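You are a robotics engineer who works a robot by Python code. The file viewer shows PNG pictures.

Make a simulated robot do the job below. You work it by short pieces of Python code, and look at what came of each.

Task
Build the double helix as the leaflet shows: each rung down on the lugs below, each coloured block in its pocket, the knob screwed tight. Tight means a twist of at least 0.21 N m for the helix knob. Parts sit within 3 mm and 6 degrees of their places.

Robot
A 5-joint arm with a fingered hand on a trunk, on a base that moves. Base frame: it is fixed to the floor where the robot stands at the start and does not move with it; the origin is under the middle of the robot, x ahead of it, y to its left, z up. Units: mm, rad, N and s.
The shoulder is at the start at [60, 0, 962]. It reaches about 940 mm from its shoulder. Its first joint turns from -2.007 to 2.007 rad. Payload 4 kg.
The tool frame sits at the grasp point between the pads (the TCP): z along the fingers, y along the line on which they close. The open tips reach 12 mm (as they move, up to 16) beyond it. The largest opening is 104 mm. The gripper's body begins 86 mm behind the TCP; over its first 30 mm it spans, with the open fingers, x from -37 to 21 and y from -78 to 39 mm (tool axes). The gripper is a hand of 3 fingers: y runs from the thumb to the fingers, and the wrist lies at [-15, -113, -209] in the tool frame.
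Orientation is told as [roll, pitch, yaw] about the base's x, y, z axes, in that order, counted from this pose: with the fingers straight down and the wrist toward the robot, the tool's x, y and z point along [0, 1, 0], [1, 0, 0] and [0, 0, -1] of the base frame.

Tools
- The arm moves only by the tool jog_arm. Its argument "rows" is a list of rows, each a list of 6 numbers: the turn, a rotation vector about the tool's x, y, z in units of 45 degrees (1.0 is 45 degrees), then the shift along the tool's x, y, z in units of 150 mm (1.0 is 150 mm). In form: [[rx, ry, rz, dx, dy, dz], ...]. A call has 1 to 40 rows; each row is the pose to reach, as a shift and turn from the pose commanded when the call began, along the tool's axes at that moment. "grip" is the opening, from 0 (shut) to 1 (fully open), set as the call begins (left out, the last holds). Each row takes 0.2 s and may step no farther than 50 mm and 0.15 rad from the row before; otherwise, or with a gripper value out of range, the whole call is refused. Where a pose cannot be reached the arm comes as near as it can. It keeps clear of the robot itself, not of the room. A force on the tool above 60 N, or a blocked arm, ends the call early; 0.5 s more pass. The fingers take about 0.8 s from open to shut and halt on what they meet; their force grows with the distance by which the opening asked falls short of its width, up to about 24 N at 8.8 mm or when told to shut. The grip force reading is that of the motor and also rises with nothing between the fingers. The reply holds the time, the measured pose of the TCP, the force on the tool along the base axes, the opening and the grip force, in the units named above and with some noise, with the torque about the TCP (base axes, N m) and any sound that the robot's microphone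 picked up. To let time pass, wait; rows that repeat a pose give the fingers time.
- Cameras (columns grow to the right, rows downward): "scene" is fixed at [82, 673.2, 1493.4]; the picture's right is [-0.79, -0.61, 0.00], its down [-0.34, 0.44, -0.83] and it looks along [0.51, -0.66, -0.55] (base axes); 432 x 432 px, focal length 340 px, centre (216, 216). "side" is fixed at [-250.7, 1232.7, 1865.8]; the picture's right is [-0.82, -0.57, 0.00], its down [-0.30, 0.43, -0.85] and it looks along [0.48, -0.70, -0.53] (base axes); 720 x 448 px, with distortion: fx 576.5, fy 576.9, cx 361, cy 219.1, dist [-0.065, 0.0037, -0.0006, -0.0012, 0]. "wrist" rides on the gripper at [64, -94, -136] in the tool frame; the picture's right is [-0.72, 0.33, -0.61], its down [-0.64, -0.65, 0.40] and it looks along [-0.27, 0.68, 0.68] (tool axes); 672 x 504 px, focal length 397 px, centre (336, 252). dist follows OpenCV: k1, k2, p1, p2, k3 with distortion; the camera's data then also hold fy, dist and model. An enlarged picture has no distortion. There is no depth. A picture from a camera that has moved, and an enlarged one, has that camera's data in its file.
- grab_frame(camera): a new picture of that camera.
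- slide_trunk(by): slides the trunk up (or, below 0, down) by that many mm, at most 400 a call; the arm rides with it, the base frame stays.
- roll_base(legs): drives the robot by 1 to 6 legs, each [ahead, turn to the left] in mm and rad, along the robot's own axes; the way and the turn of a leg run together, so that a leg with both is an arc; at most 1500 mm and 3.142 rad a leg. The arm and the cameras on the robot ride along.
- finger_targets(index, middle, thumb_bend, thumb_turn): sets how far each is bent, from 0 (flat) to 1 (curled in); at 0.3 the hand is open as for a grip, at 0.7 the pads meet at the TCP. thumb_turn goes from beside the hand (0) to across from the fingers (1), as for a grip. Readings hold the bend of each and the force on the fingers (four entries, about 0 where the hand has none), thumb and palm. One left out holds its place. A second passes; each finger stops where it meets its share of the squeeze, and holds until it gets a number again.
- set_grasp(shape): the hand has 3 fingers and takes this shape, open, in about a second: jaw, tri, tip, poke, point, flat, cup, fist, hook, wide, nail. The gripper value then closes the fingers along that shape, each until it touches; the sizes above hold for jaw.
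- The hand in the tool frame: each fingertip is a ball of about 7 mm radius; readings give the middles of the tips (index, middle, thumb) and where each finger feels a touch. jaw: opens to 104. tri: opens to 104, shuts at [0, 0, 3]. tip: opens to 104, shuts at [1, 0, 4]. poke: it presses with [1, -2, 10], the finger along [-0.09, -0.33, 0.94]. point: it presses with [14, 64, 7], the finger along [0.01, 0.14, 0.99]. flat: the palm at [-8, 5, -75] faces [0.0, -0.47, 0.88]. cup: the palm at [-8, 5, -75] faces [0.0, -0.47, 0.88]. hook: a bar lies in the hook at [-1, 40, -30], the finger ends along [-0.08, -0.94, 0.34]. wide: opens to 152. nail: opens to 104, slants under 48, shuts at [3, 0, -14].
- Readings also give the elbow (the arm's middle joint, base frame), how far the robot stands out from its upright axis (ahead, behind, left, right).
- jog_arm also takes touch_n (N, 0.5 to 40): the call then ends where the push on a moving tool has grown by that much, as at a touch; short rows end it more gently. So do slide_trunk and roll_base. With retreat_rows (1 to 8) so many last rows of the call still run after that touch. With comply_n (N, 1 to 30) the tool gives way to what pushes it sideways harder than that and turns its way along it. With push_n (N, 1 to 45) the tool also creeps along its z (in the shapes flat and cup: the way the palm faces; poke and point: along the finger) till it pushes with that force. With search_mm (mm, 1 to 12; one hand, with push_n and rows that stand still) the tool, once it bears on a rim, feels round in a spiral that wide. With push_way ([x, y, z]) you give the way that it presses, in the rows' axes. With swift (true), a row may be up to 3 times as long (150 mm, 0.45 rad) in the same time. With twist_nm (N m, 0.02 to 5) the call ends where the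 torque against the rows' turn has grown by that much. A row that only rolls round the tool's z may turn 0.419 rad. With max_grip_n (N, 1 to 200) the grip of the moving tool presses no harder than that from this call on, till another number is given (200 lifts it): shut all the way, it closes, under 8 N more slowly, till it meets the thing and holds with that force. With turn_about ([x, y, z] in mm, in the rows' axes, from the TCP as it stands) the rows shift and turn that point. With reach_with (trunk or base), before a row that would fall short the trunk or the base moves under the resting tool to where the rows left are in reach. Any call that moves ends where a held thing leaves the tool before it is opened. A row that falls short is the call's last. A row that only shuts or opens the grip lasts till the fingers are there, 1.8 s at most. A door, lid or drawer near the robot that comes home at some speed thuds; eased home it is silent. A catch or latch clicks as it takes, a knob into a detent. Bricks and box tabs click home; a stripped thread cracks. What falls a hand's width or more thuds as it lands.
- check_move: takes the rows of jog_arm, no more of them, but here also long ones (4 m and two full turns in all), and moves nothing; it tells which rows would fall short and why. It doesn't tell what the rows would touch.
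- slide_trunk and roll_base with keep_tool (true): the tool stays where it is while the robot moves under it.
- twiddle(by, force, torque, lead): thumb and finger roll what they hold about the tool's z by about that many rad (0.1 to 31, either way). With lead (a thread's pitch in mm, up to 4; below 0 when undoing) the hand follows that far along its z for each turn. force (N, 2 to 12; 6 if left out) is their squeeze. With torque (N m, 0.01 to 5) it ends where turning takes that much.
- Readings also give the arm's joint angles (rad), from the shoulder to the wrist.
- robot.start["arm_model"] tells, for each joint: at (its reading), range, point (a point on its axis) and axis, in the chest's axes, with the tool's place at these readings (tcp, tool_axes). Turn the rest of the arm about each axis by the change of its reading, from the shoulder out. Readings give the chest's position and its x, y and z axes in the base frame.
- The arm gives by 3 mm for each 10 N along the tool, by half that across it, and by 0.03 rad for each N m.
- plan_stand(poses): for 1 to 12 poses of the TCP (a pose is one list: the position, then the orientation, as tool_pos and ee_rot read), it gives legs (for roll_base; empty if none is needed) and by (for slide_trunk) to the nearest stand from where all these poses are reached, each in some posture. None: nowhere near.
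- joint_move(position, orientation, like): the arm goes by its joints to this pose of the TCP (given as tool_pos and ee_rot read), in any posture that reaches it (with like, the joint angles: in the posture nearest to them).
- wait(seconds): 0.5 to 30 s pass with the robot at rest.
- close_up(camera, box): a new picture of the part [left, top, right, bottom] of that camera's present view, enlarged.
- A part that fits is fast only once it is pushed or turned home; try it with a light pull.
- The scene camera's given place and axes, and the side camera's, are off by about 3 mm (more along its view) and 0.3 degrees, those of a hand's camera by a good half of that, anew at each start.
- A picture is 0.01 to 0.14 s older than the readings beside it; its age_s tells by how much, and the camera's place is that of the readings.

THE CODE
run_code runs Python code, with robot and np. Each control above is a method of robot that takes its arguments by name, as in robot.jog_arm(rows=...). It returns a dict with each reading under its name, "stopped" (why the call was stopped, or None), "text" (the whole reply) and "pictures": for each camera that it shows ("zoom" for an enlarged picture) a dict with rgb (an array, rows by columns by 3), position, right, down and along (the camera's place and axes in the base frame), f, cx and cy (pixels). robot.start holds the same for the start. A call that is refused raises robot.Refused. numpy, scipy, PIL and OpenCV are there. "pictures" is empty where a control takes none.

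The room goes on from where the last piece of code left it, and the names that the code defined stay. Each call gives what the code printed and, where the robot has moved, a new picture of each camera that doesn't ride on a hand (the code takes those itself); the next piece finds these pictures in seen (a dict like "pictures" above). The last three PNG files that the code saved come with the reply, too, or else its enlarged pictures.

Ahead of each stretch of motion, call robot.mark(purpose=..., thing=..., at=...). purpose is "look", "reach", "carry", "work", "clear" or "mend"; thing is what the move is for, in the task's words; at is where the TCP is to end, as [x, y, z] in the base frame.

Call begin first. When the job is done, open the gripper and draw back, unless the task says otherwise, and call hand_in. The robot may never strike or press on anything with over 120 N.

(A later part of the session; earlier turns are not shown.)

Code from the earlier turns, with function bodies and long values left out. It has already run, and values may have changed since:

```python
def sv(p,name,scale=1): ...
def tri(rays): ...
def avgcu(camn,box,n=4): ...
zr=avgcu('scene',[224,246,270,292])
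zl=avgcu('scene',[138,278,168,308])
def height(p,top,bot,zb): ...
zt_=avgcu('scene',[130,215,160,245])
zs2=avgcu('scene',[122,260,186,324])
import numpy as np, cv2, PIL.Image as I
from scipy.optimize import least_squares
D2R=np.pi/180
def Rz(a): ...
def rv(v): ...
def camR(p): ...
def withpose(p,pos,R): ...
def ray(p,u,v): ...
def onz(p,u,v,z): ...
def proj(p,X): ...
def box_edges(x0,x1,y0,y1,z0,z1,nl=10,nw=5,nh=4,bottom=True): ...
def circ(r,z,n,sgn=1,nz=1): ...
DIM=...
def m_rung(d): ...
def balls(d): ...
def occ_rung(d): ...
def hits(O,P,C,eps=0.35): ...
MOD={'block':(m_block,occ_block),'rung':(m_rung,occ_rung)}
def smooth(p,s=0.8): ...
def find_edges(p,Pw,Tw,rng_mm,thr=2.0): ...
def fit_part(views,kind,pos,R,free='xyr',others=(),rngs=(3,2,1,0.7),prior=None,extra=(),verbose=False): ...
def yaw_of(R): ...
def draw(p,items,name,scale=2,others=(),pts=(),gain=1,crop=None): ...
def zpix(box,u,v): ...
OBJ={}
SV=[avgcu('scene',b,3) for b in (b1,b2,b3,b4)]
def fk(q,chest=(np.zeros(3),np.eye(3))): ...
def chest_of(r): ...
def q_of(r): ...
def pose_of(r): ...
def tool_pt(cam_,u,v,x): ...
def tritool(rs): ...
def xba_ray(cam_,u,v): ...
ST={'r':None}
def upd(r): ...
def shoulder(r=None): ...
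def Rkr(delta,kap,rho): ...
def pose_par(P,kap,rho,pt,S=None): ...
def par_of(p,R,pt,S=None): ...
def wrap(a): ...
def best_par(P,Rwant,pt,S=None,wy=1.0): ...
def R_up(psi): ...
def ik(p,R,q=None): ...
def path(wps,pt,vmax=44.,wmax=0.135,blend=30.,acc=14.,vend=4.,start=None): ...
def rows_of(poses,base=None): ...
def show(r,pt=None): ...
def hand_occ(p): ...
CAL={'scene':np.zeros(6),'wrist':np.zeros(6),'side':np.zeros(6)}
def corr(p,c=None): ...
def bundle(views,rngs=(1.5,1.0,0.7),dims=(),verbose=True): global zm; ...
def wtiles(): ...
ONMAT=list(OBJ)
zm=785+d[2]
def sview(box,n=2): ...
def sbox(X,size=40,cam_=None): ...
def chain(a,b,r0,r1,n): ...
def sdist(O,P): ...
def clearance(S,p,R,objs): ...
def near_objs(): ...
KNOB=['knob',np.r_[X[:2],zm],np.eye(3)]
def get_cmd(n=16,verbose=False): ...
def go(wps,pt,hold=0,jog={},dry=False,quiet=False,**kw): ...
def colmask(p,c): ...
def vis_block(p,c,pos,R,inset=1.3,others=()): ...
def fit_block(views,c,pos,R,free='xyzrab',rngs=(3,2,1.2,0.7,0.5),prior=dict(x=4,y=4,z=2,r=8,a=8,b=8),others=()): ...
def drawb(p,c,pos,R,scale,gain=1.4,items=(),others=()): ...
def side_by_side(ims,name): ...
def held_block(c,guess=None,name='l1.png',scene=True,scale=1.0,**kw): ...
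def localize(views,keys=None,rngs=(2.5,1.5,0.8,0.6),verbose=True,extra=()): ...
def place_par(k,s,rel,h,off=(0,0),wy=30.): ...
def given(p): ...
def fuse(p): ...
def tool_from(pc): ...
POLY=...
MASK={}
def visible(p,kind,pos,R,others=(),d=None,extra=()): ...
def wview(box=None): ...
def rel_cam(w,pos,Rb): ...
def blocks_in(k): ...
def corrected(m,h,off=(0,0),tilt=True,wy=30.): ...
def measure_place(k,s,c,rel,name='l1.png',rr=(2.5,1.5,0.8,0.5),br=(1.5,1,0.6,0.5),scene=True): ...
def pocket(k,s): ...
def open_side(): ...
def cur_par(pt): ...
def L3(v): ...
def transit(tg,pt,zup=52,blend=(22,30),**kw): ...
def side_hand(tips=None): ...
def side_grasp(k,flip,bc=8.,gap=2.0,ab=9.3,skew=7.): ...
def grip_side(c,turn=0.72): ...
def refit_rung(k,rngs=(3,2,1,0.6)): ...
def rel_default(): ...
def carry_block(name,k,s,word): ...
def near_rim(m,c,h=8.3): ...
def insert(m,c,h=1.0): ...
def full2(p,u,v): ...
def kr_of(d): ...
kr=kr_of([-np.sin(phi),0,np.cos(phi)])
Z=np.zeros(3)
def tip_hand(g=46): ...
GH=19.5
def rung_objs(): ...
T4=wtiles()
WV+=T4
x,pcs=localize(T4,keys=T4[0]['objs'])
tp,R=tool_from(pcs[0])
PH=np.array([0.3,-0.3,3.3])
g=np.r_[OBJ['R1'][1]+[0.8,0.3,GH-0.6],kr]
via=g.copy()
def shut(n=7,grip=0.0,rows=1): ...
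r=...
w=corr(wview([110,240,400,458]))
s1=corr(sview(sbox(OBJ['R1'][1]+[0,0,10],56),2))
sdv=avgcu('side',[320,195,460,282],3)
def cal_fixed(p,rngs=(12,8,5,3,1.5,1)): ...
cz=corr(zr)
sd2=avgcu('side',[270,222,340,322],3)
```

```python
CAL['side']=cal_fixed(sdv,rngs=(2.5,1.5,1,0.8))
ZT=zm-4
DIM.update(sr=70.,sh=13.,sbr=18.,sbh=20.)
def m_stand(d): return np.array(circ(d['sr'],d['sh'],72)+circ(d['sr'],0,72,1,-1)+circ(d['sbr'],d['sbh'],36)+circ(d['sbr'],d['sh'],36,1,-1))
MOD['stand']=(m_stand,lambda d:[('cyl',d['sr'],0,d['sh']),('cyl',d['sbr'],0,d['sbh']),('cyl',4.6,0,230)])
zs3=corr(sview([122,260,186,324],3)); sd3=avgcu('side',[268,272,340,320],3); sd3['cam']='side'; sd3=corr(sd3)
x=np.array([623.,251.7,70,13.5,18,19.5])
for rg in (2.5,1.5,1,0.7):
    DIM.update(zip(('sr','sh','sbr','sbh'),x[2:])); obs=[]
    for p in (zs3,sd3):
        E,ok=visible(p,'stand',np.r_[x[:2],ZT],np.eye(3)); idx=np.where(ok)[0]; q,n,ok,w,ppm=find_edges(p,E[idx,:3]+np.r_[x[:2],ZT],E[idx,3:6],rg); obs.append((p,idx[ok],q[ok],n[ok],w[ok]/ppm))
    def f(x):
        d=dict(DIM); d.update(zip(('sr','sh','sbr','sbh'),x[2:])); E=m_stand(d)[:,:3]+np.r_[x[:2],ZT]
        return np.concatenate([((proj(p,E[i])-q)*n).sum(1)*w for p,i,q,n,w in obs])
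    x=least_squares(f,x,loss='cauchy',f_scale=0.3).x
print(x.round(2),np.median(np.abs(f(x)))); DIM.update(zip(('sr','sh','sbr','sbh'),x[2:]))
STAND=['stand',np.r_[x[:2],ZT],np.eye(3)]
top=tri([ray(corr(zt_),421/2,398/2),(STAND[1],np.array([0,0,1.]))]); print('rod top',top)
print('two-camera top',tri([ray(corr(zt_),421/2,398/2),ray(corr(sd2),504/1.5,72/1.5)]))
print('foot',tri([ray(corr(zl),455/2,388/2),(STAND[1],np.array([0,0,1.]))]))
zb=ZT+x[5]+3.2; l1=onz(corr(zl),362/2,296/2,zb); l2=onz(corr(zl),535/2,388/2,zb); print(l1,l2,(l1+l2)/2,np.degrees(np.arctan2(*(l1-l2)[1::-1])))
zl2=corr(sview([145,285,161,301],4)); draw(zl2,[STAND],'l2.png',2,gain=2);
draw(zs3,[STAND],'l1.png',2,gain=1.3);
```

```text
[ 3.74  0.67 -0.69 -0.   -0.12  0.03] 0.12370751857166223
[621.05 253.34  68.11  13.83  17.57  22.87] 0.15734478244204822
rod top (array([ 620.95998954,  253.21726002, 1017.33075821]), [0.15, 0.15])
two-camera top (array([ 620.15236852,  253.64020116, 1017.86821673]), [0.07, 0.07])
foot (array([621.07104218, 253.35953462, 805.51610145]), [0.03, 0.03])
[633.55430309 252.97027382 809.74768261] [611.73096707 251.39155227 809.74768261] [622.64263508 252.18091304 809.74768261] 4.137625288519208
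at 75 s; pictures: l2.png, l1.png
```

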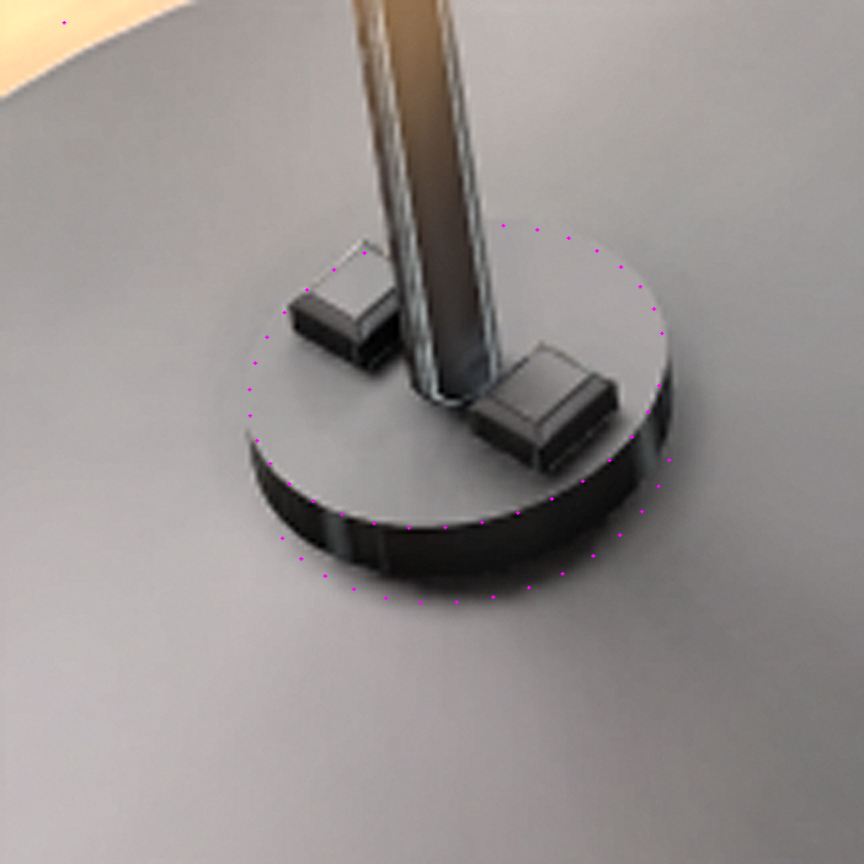

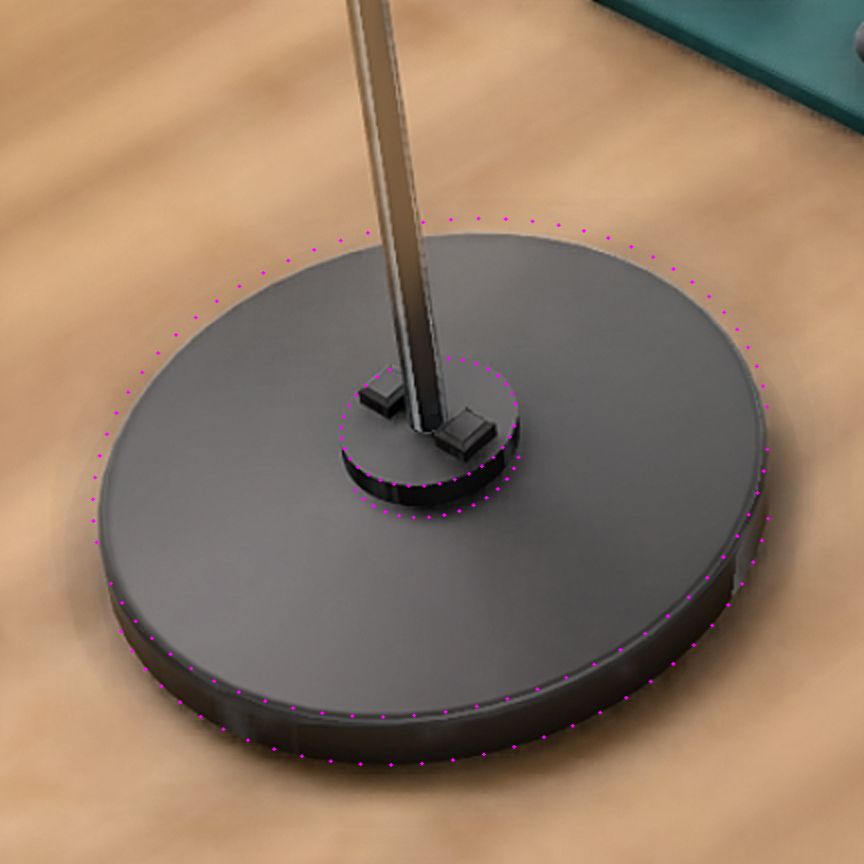

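```python
ROD=np.array([621.5,253.,1017.]); TH1=94.1
ONMAT.remove('R1')
hubp=OBJ['R1'][1]+[0,0,GH]
hv=np.r_[ROD+[0,0,GH-2+13],kr]
robot.mark(purpose='carry',thing='first rung',at=[621,252,826])
wps=[np.r_[hubp+[3,0,18],kr],np.r_[hubp+[48,8,80],kr],np.r_[570,150,hv[2]+22,kr],np.r_[ROD[:2],hv[2]+16,kr],hv]
r=go(wps,PH,blend=[10,40,70,16],vmax=36)
w=wview(); sv(w,'l1.png',2)
s1=corr(sview(sbox(ROD+[0,0,20],72),2)); sv(s1,'l2.png',2)
```

```text
t 78.0 tcp [ 621.7  252.5 1050.3] F [-0.4, 0.5, -0.9] pt [ 621.8  254.4 1047.6] ff [6.0, 0.1, 0.1, 0.0, 6.1, 0.0] tips [[0.5, 20.1, 3.6], [-8.3, -3.0, -58.2], [0.6, -20.4, 3.1]] | stopped: None | ['touch: [[-0.7, 15.5, 2.7], -, [0.8, -14.5, 4.1]]', "joints allow a turn about the tool's z of: [0.0, 0.0]"]
   off aim [0.33 1.43 0.09] meas-cmd [0.41 1.65 0.28] joints [-2.   1.7 -2.8 -0.6 -0.5] last dq [-16.  55. -28. -27.   0.]
at 78 s; pictures: scene, side, l1.png, l2.png
```

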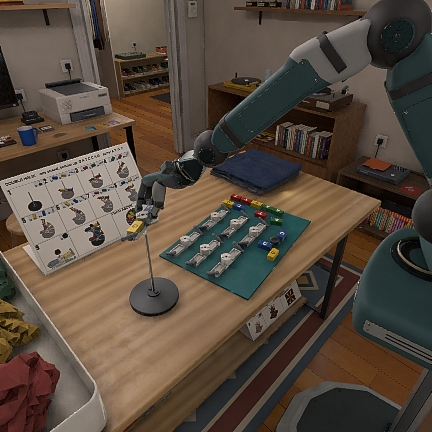

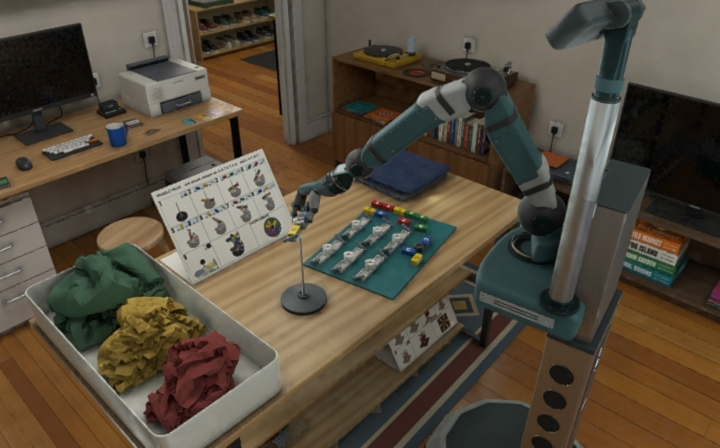

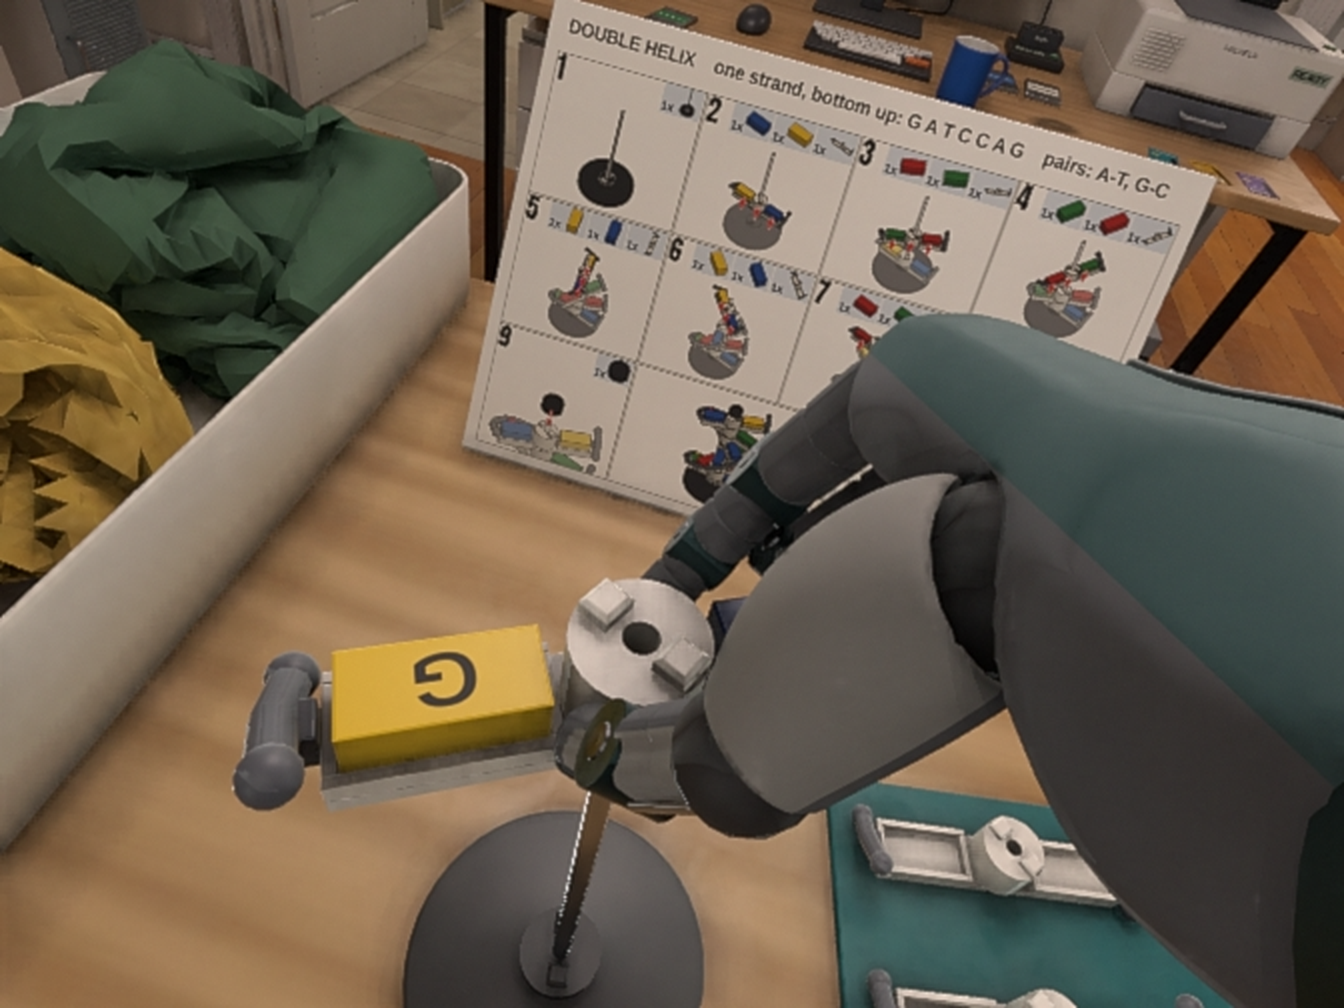

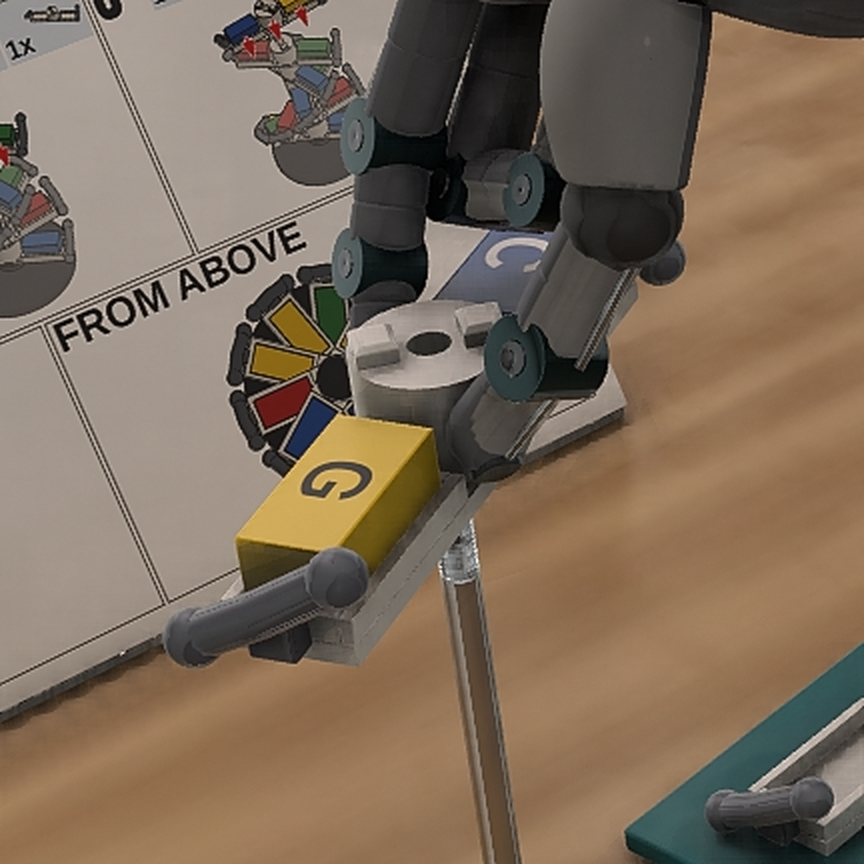

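```python
lib8=r'''
POLY['tip']=np.array([(555,740),(570,712),(605,698),(640,705),(700,692),(712,640),(745,590),(750,565),(700,598),(665,585),(642,578),(668,545),(725,485),(755,445),(850,370),(905,318),(960,312),(1130,360),(1344,410),(1344,1008),(1250,1008),(1080,850),(1020,760),(1000,705),(810,815),(770,838),(720,835),(690,815),(660,823),(620,808),(580,785),(558,765)],np.float32)/2
m_=np.zeros((504,672),np.uint8); cv2.fillPoly(m_,[POLY['tip'].round().astype(np.int32)],1); MASK['tip']=cv2.dilate(m_,np.ones((7,7),np.uint8))>0
def m_full(d):
    E=m_rung(d); out=[E]
    for s in (1,-1):
        B=np.array(box_edges(s*41.55-21.05,s*41.55+21.05,-10.05,10.05,11,21.6,10,5,3,bottom=False)); out.append(B)
    return np.vstack(out)
def occ_full(d): return occ_rung(d)+[('box',np.array([s*41.55-21,-10,4.5]),np.array([s*41.55+21,10,21.5])) for s in (1,-1)]
MOD['full']=(m_full,occ_full)
def unmasked(p,Pw):
    uv=proj(p,Pw); H,W=p['rgb'].shape[:2]; ok=(uv[:,0]>6)&(uv[:,0]<W-6)&(uv[:,1]>6)&(uv[:,1]<H-6)
    if p.get('mask') in MASK:
        u=np.clip(336+396.7*(uv[:,0]-p['cx'])/p['f'],0,671).astype(int); w=np.clip(252+396.7*(uv[:,1]-p['cy'])/p['f'],0,503).astype(int); ok&=~MASK[p['mask']][w,u]
    elif 'tool' in p: ok&=~hits(hand_occ(p),Pw,np.array(p['position']))
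    return ok
def full_points(p,pos,R,others=(),extra=()):
    """visible edge points, tangents and weights of a filled rung, in its own frame"""
    E,ok=visible(p,'full',pos,R,others,extra=extra); n0=len(m_rung(DIM)); wt=np.where(np.arange(len(E))<n0,np.where(E[:,2]>25,1.3,0.8),0.6)
    P,T,Wt=[E[ok,:3]],[E[ok,3:6]],[wt[ok]]; Cl=R.T@(np.array(p['position'])-pos); O=occ_full(DIM); B=balls(DIM)
    for i in (0,8,9,17):
        c,r=B[i]; v=(Cl-c)/np.linalg.norm(Cl-c); a=np.cross(v,[0,0,1.]); a/=np.linalg.norm(a); b=np.cross(v,a); t=np.arange(16)*np.pi/8
        N=np.outer(np.cos(t),a)+np.outer(np.sin(t),b); Q=c+r*N; bar=B[i+1 if i in(0,9) else i-1][0]-c; bar-=v*(bar@v); bar/=np.linalg.norm(bar)
        ok=(N@bar<0.2)&~hits([o for o in O if o[0]!='sph'],Q,Cl)&unmasked(p,Q@R.T+pos)
        P.append(Q[ok]); T.append(np.cross(v,N)[ok]); Wt.append(np.full(ok.sum(),0.6))
    return np.vstack(P),np.vstack(T),np.concatenate(Wt)
def rod_points(p,xy,z0,z1,occ=()):
    C=np.array(p['position']); d=np.r_[xy-C[:2],0]; n=np.cross(d/np.linalg.norm(d),[0,0,1.]); zs=np.arange(z0,z1,2.5)
    L=np.array([np.r_[0,0,z]+s*4.0*n for z in zs for s in (1,-1)]); Pw=L+np.r_[xy,0]; ok=unmasked(p,Pw)
    for k2,p2,R2 in occ: ok&=~hits(MOD[k2][1](DIM),(Pw-p2)@R2,R2.T@(C-p2),-1.0)
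    ok=np.repeat(ok[0::2]&ok[1::2],2); return L[ok]
STACK=[]
def fit_thread(rel,name='l1.png',rngs=(2.5,1.5,1,0.6,0.5),free_rod=True,side=False):
    W=[wview([110,240,400,458]),wview([180,340,400,504])]
    for w in W: w['mask']='tip'; smooth(w)
    W=[corr(w) for w in W]; tp,R=tool_from(W[0]); pos0,R0_=tp+R@rel[0],R@rel[1]
    S=[corr(sview(sbox(pos0+[0,0,10],72),3)),corr(sview(sbox(np.r_[ROD[:2],(ROD[2]+pos0[2])/2-5],44),3))]
    for s in S: smooth(s)
    x=np.zeros(11); c0=np.array([0,0,18.]); zlo=(STACK[-1][1][2]+40 if STACK else 815)
    def un(x):
        Rr=Rz(x[3]*D2R)@R0_@rv(np.r_[x[4:6],0]*D2R); return pos0+x[:3]+R0_@c0-Rr@c0,Rr,ROD[:2]+x[9:11]
    def cv(p,x): return withpose(p,p['position']+x[6:9],camR(p)) if p['cam']=='wrist' else p
    for it,rg in enumerate(rngs):
        pos,Rr,xy=un(x); obs=[]; robs=[]; ex=[('cyl',4.6,0,ROD[2])]
        for p in W+S:
            pc=cv(p,x); P,T,wt=full_points(pc,pos,Rr,STACK)
            if len(P): Pw=P@Rr.T+pos; keep=~hits(ex,Pw-np.r_[xy,0],pc['position']-np.r_[xy,0],0); P,T,wt=P[keep],T[keep],wt[keep]
            if len(P)>3:
                q,n,ok,w,ppm=find_edges(pc,P@Rr.T+pos,T@Rr.T,rg); obs.append((p,P[ok],q[ok],n[ok],(w*wt)[ok]/ppm))
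            L=rod_points(pc,xy,max(zlo,ROD[2]-130),ROD[2]-17,[('full',pos,Rr)]+STACK)
            if len(L)>3:
                q,n,ok,w,ppm=find_edges(pc,L+np.r_[xy,0],np.tile([0,0,1.],(len(L),1)),max(rg*0.8,0.6)); ok=np.repeat(ok[0::2]&ok[1::2],2); robs.append((p,L[ok],q[ok],n[ok],np.full(ok.sum(),0.7)/ppm))
        def res(x,split=False):
            pos,Rr,xy=un(x); o=[((proj(cv(p,x),P@Rr.T+pos)-q)*n).sum(1)*w for p,P,q,n,w in obs]
            ro=[(((proj(cv(p,x),L+np.r_[xy,0])-q)*n).sum(1)*w).reshape(-1,2).mean(1) for p,L,q,n,w in robs]
            if split: return o,ro
            r=np.concatenate(o+ro); f=max(0.12,rg*0.25); r=np.sign(r)*f*np.sqrt(np.log1p((r/f)**2))
            return np.r_[r,0.3*x[:6]/[4,4,4,6,5,5],0.3*x[6:9]/0.6,0.3*x[9:11]/(1.5 if free_rod else 0.15)]
        s=least_squares(res,x); x=s.x
    pos,Rr,xy=un(x); o,ro=res(x,True); tp=tp+x[6:9]; rel=(R.T@(pos-tp),R.T@Rr); ax=Rr[:,2]
    print('hole bottom - rod top',(pos-np.r_[xy,ROD[2]]).round(2),'lean x %.2f y %.2f yaw %.1f'%(*np.degrees(ax[:2]),yaw_of(Rr)),'rod',xy.round(2),'cam shift',x[6:9].round(2),'in hand',rel[0].round(1))
    print('   fits',[(len(r),round(float(np.median(np.abs(r))),2)) for r in o],'rod',[(len(r),round(float(np.median(r)),2)) for r in ro if len(r)])
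    if name:
        ims=[]
        for p in (W[0],W[1],S[0]):
            pc=cv(p,x); k=1.0 if p['cam']=='wrist' else 504/432; im=draw(pc,[],None,k); P,_,_=full_points(pc,pos,Rr,STACK); L=rod_points(pc,xy,zlo,ROD[2]-2,[('full',pos,Rr)]+STACK)
            for u,v in proj(pc,np.vstack([P@Rr.T+pos]+([L+np.r_[xy,0]] if len(L) else [])))*k: cv2.circle(im,(int((u-.5)*16),int((v-.5)*16)),18,(255,0,255),-1,cv2.LINE_AA,4)
            ims.append(im)
        side_by_side(ims,name)
    return dict(rel=rel,pos=pos,R=Rr,xy=xy,tool=(tp,R))
'''
open('lib8.py','w').write(lib8); exec(lib8)
p,R,_=pose_par(g[:3],g[3],g[4],PH); relR=(R.T@(OBJ['R1'][1]+[1.2,0.5,1.5]-p),R.T@Rz(90.7*D2R))
mt=fit_thread(relR,rngs=(3,2.5,1.5,1,0.6,0.5))
```

```text
hole bottom - rod top [-6.500e-01  1.000e-02  1.262e+01] lean x 0.18 y -0.42 yaw 112.3 rod [621.99 252.25] cam shift [-0.98 -1.24  0.21] in hand [-9.7  0.3 19.5]
   fits [(104, 0.11), (29, 0.05), (126, 0.09), (111, 0.09)] rod [(31, 0.02), (31, -0.02), (28, 0.02), (19, -0.03)]
at 78 s; pictures: l1.png
```

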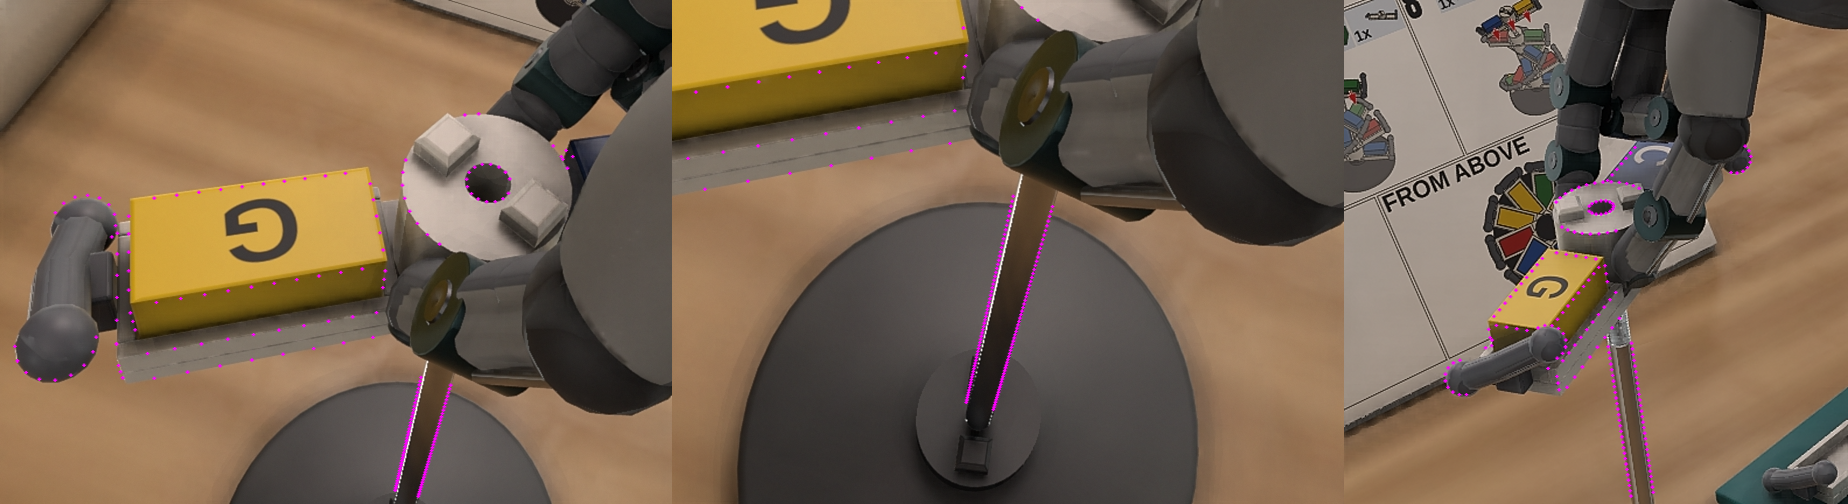

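```python
ROD[:2]=mt['xy']; ROD[2]=tri([ray(corr(zt_),421/2,398/2),(np.r_[ROD[:2],0],np.array([0,0,1.]))])[0][2]; print(ROD)
def thread_par(mt,z,level=True,off=(0,0)):
    cur_par(Z); Cp,CR=ST['cmd']; rel=mt['rel']; P=Cp+CR@rel[0]+(np.r_[mt['xy']+off,z]-mt['pos']); dR=mt['tool'][1]@CR.T
    x0=par_of(Cp,CR,rel[0])[3:]
    if level: x0=least_squares(lambda x:(dR@pose_par(P,x[0],x[1],rel[0])[1]@rel[1])[:2,2],x0).x
    return np.r_[P,x0]
t_=thread_par(mt,ROD[2]+2.5); print(np.degrees(t_[3:]-cur_par(mt['rel'][0])[3:]))
via=t_.copy(); via[2]+=4
r=go([via,t_],mt['rel'][0],blend=3,vmax=5,jog=dict(touch_n=2))
mt=fit_thread(mt['rel'],rngs=(2,1.2,0.7,0.5))
```

```text
[ 621.98810988  252.25123945 1016.35086946]
[ 0.01934624 -0.60493205]
t 79.1 tcp [ 622.6  252.4 1038.5] F [0.3, 0.1, -0.8] pt [ 623.4  253.5 1016.8] ff [6.0, 0.1, 0.0, 0.0, 6.0, 0.0] tips [[0.5, 20.1, 3.6], [-8.3, -3.0, -58.2], [0.6, -20.4, 3.1]] | stopped: None | ['touch: [[-1.1, 14.2, 3.5], -, [0.7, -15.2, 4.5]]', "joints allow a turn about the tool's z of: [0.0, 0.0]"]
   off aim [ 0.83  1.43 -0.75] meas-cmd [ 0.81  1.33 -0.79] joints [-1.4  3.7 -0.6 -7.7 -0.1] last dq [ -0.  14.   3. -17.  -5.]
hole bottom - rod top [ 0.88 -0.04  1.8 ] lean x -0.17 y 0.09 yaw 112.6 rod [622.16 252.16] cam shift [-0.48 -1.4   0.59] in hand [-9.6  0.2 19.3]
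   fits [(105, 0.13), (31, 0.07), (120, 0.09), (109, 0.08)] rod [(29, 0.2), (29, -0.08), (30, 0.01), (18, 0.0)]
at 79 s; pictures: scene, side, l1.png
```

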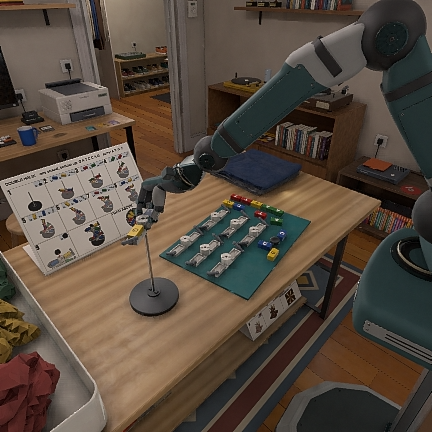

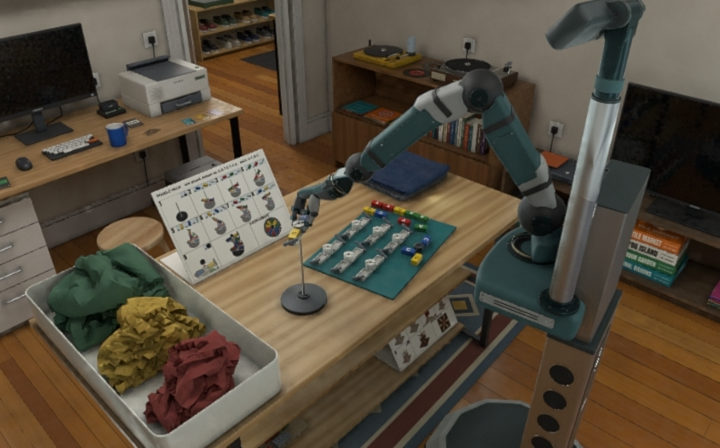

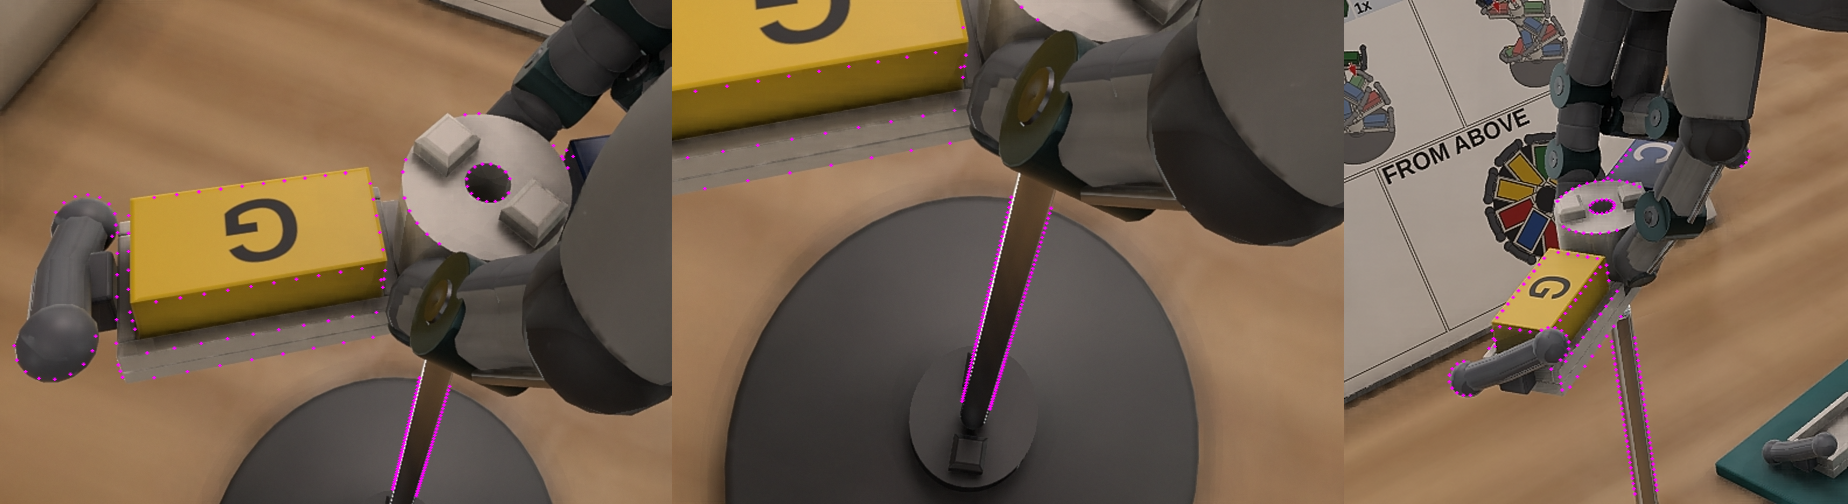

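```python
via=thread_par(mt,ROD[2]+0.3,level=False); t_=thread_par(mt,ROD[2]-40,level=False)
r=go([via,t_],mt['rel'][0],blend=0.8,vmax=4,vend=1.2,acc=0.4,jog=dict(touch_n=2.5)); print(r['wrist_torque'])
mt2=fit_thread(mt['rel'],rngs=(2,1.2,0.7,0.5))
```

```text
t 82.9 tcp [622.8 251.5 997.6] F [-0.9, 0.4, -0.6] pt [623.5 252.6 976.1] ff [5.5, 0.0, 0.0, 0.1, 6.9, 0.1] tips [[0.5, 20.1, 3.6], [-8.3, -3.0, -58.2], [-0.9, -21.6, 3.8]] | stopped: None | ['touch: [[-0.6, 14.6, 3.2], -, [0.0, -16.2, 4.4]]', "joints allow a turn about the tool's z of: [0.0, 0.0]"]
   off aim [1.88 0.37 0.11] meas-cmd [ 1.51  0.46 -0.14] joints [ 0.1  3.3 -3.  -4.3 -2.7] last dq [-0.  6.  1. -7.  0.]
[0.02, 0.04, 0.0]
hole bottom - rod top [  0.41  -0.33 -40.35] lean x 1.42 y 0.03 yaw 113.3 rod [621.99 252.39] cam shift [-0.53 -0.55 -0.08] in hand [-9.9 -0.1 19.3]
   fits [(88, 0.07), (29, 0.03), (101, 0.21), (93, 0.16)] rod [(12, 0.04), (12, -0.04), (24, 0.0), (8, -0.02)]
at 83 s; pictures: scene, side, l1.png
```

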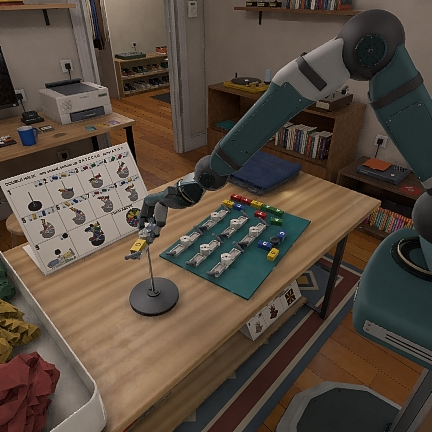

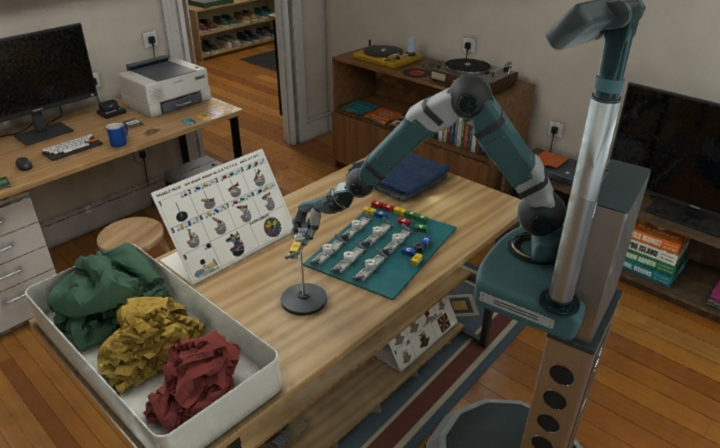

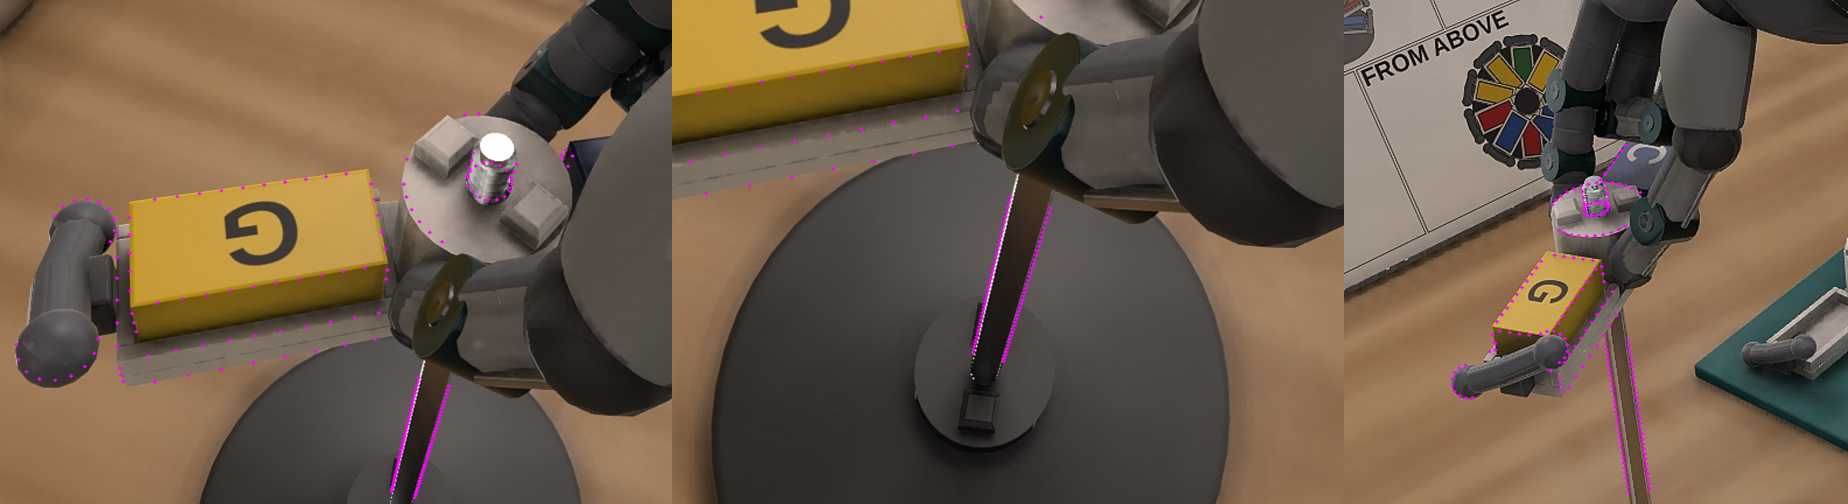

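```python
pt=mt['rel'][0]; cur=cur_par(pt); via=cur.copy(); via[:3]+=[-0.8,0,-8]; t_=via.copy(); t_[2]=807.5
r=go([via,t_],pt,blend=4,vmax=9,vend=2,acc=3,jog=dict(touch_n=2.5)); print(r['wrist_torque'])
def fit_stacked(pos,R,name='l1.png',rngs=(3,2,1,0.6),free='zr',size=64,wrist=False):
    S=[corr(sview(sbox(pos+[0,0,8],size),3))]; x=np.zeros(5); pos0=pos.copy()
    def un(x): return pos0+[x[0],x[1],x[2]],Rz(x[3]*D2R)@R
    for rg in rngs:
        ps,Rr=un(x); obs=[]
        for p in S:
            P,T,wt=full_points(p,ps,Rr); Pw=P@Rr.T+ps; keep=~hits([('cyl',4.8,0,ROD[2])],Pw-np.r_[ROD[:2],0],p['position']-np.r_[ROD[:2],0],0); P,T,wt=P[keep],T[keep],wt[keep]
            q,n,ok,w,ppm=find_edges(p,P@Rr.T+ps,T@Rr.T,rg); obs.append((p,P[ok],q[ok],n[ok],(w*wt)[ok]/ppm))
        def res(x):
            ps,Rr=un(x); r=np.concatenate([((proj(p,P@Rr.T+ps)-q)*n).sum(1)*w for p,P,q,n,w in obs]); f=max(0.12,rg*0.25)
            return np.r_[np.sign(r)*f*np.sqrt(np.log1p((r/f)**2)),x[:2]*4,x[2:]*0.02]
        x=least_squares(res,x).x
    ps,Rr=un(x); r=res(x); print('rung on the rod: bottom z %.2f yaw %.1f'%(ps[2],yaw_of(Rr)),'xy',ps[:2].round(2),'n',len(r),'med %.2f'%np.median(np.abs(r)))
    if name:
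        im=draw(S[0],[],None,2,gain=1.2); P,_,_=full_points(S[0],ps,Rr)
        for u,v in proj(S[0],P@Rr.T+ps)*2: cv2.circle(im,(int((u-.5)*16),int((v-.5)*16)),18,(255,0,255),-1,cv2.LINE_AA,4)
        I.fromarray(im).save(name)
    return ps,Rr
p,R=pose_of(r); ps,Rr=fit_stacked(np.r_[ROD[:2],(p+R@pt)[2]],Rz(113*D2R))
sv(wview(),'l2.png',1.5)
```

```text
t 86.2 tcp [622.5 252.7 939.7] F [0.4, -1.5, -1.2] pt [623.2 253.8 918.2] ff [6.4, 0.0, 0.0, 0.0, 6.2, 0.1] tips [[0.5, 20.1, 3.6], [-8.3, -3.0, -58.2], [-0.1, -20.7, 2.7]] | stopped: stopped in row 9: the force on the tool changed by as much as was asked; the commanded pose now lies on the row's line, as far along as the tool got | ['touch: [[-1.2, 15.4, 4.1], -, [0.9, -14.6, 4.6]]', "joints allow a turn about the tool's z of: [0.0, 0.0]", "stopped in row 9: the force on the tool changed by as much as was asked; the commanded pose now lies on the row's line, as far along as the tool got"]
   off aim [  2.02   1.7  110.69] meas-cmd [1.89 1.51 0.73] joints [-1.3  2.7 -5.  -3.1 -0.5] last dq [ -0.  19.  -8. -11.   0.]
[0.0, 0.0, 0.02]
rung on the rod: bottom z 918.21 yaw 111.5 xy [622.02 252.29] n 104 med 0.16
at 86 s; pictures: scene, side, l1.png, l2.png
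```

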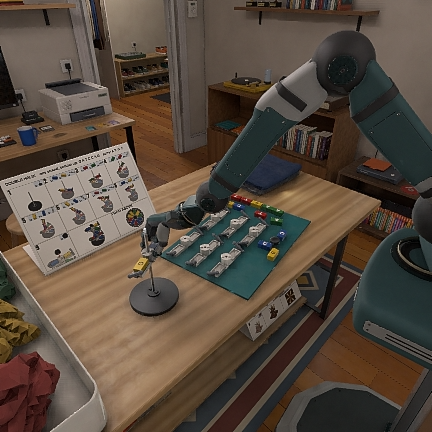

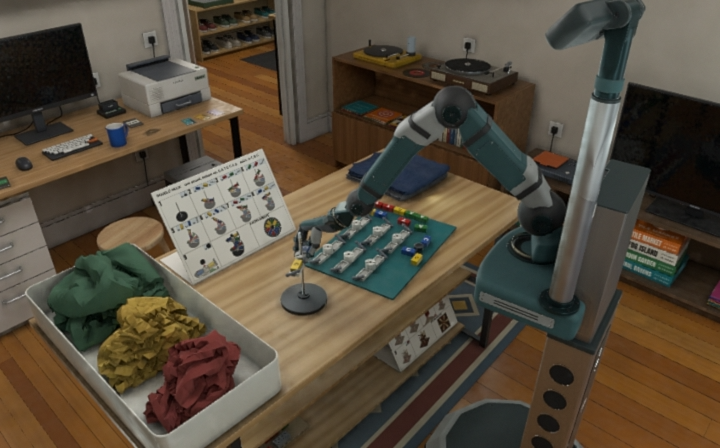

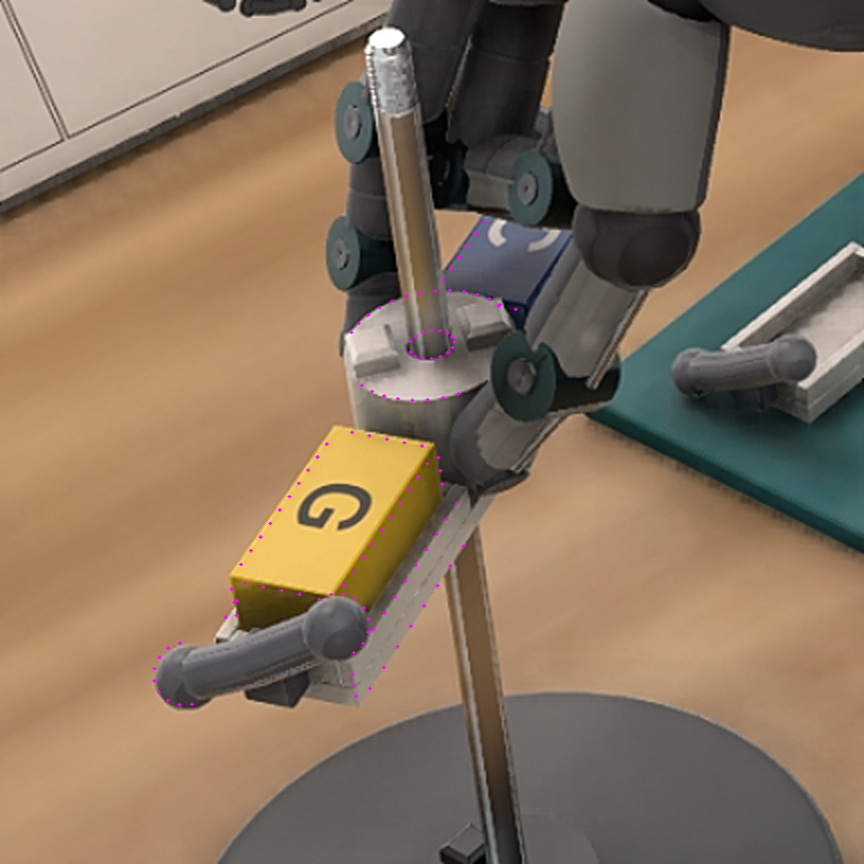

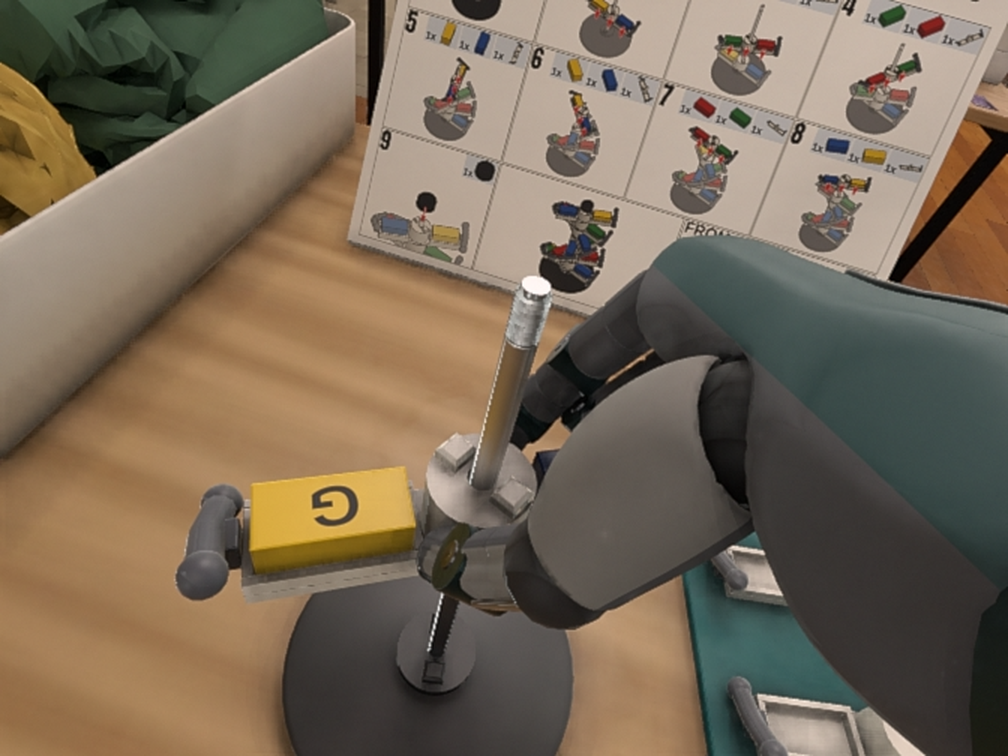

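```python
cur=cur_par(pt); via=cur.copy(); via[:3]+=[-0.3,-0.6,-8]; t_=via.copy(); t_[2]=807.0
r=go([via,t_],pt,blend=4,vmax=9,vend=1.5,acc=2,hold=2,jog=dict(touch_n=4)); print(r['wrist_torque'])
p,R=pose_of(r); ps,Rr=fit_stacked(np.r_[ROD[:2],(p+R@pt)[2]],Rz(113*D2R))
sv(wview(),'l2.png',1.5)
```

```text
t 89.4 tcp [620.  251.1 884.2] F [1.8, 1.6, -0.9] pt [620.6 252.2 862.7] ff [6.8, 0.0, 0.0, 0.0, 5.1, 0.0] tips [[0.5, 20.1, 3.6], [-8.3, -3.0, -58.2], [-0.1, -20.7, 2.7]] | stopped: stopped in row 9: the force on the tool changed by as much as was asked; the commanded pose now lies on the row's line, as far along as the tool got | ['touch: [[-1.2, 16.3, 4.2], -, [0.9, -14.0, 2.7]]', "joints allow a turn about the tool's z of: [0.0, 0.0]", "stopped in row 9: the force on the tool changed by as much as was asked; the commanded pose now lies on the row's line, as far along as the tool got"]
   off aim [-0.37  0.52 55.69] meas-cmd [-0.43  0.51 -1.42] joints [-1.1  3.6  1.3 -7.7  0.4] last dq [-0. 14. -6. -8.  0.]
[-0.03, -0.01, 0.01]
rung on the rod: bottom z 863.14 yaw 110.2 xy [621.99 252.25] n 111 med 0.12
at 89 s; pictures: scene, side, l1.png, l2.png
```

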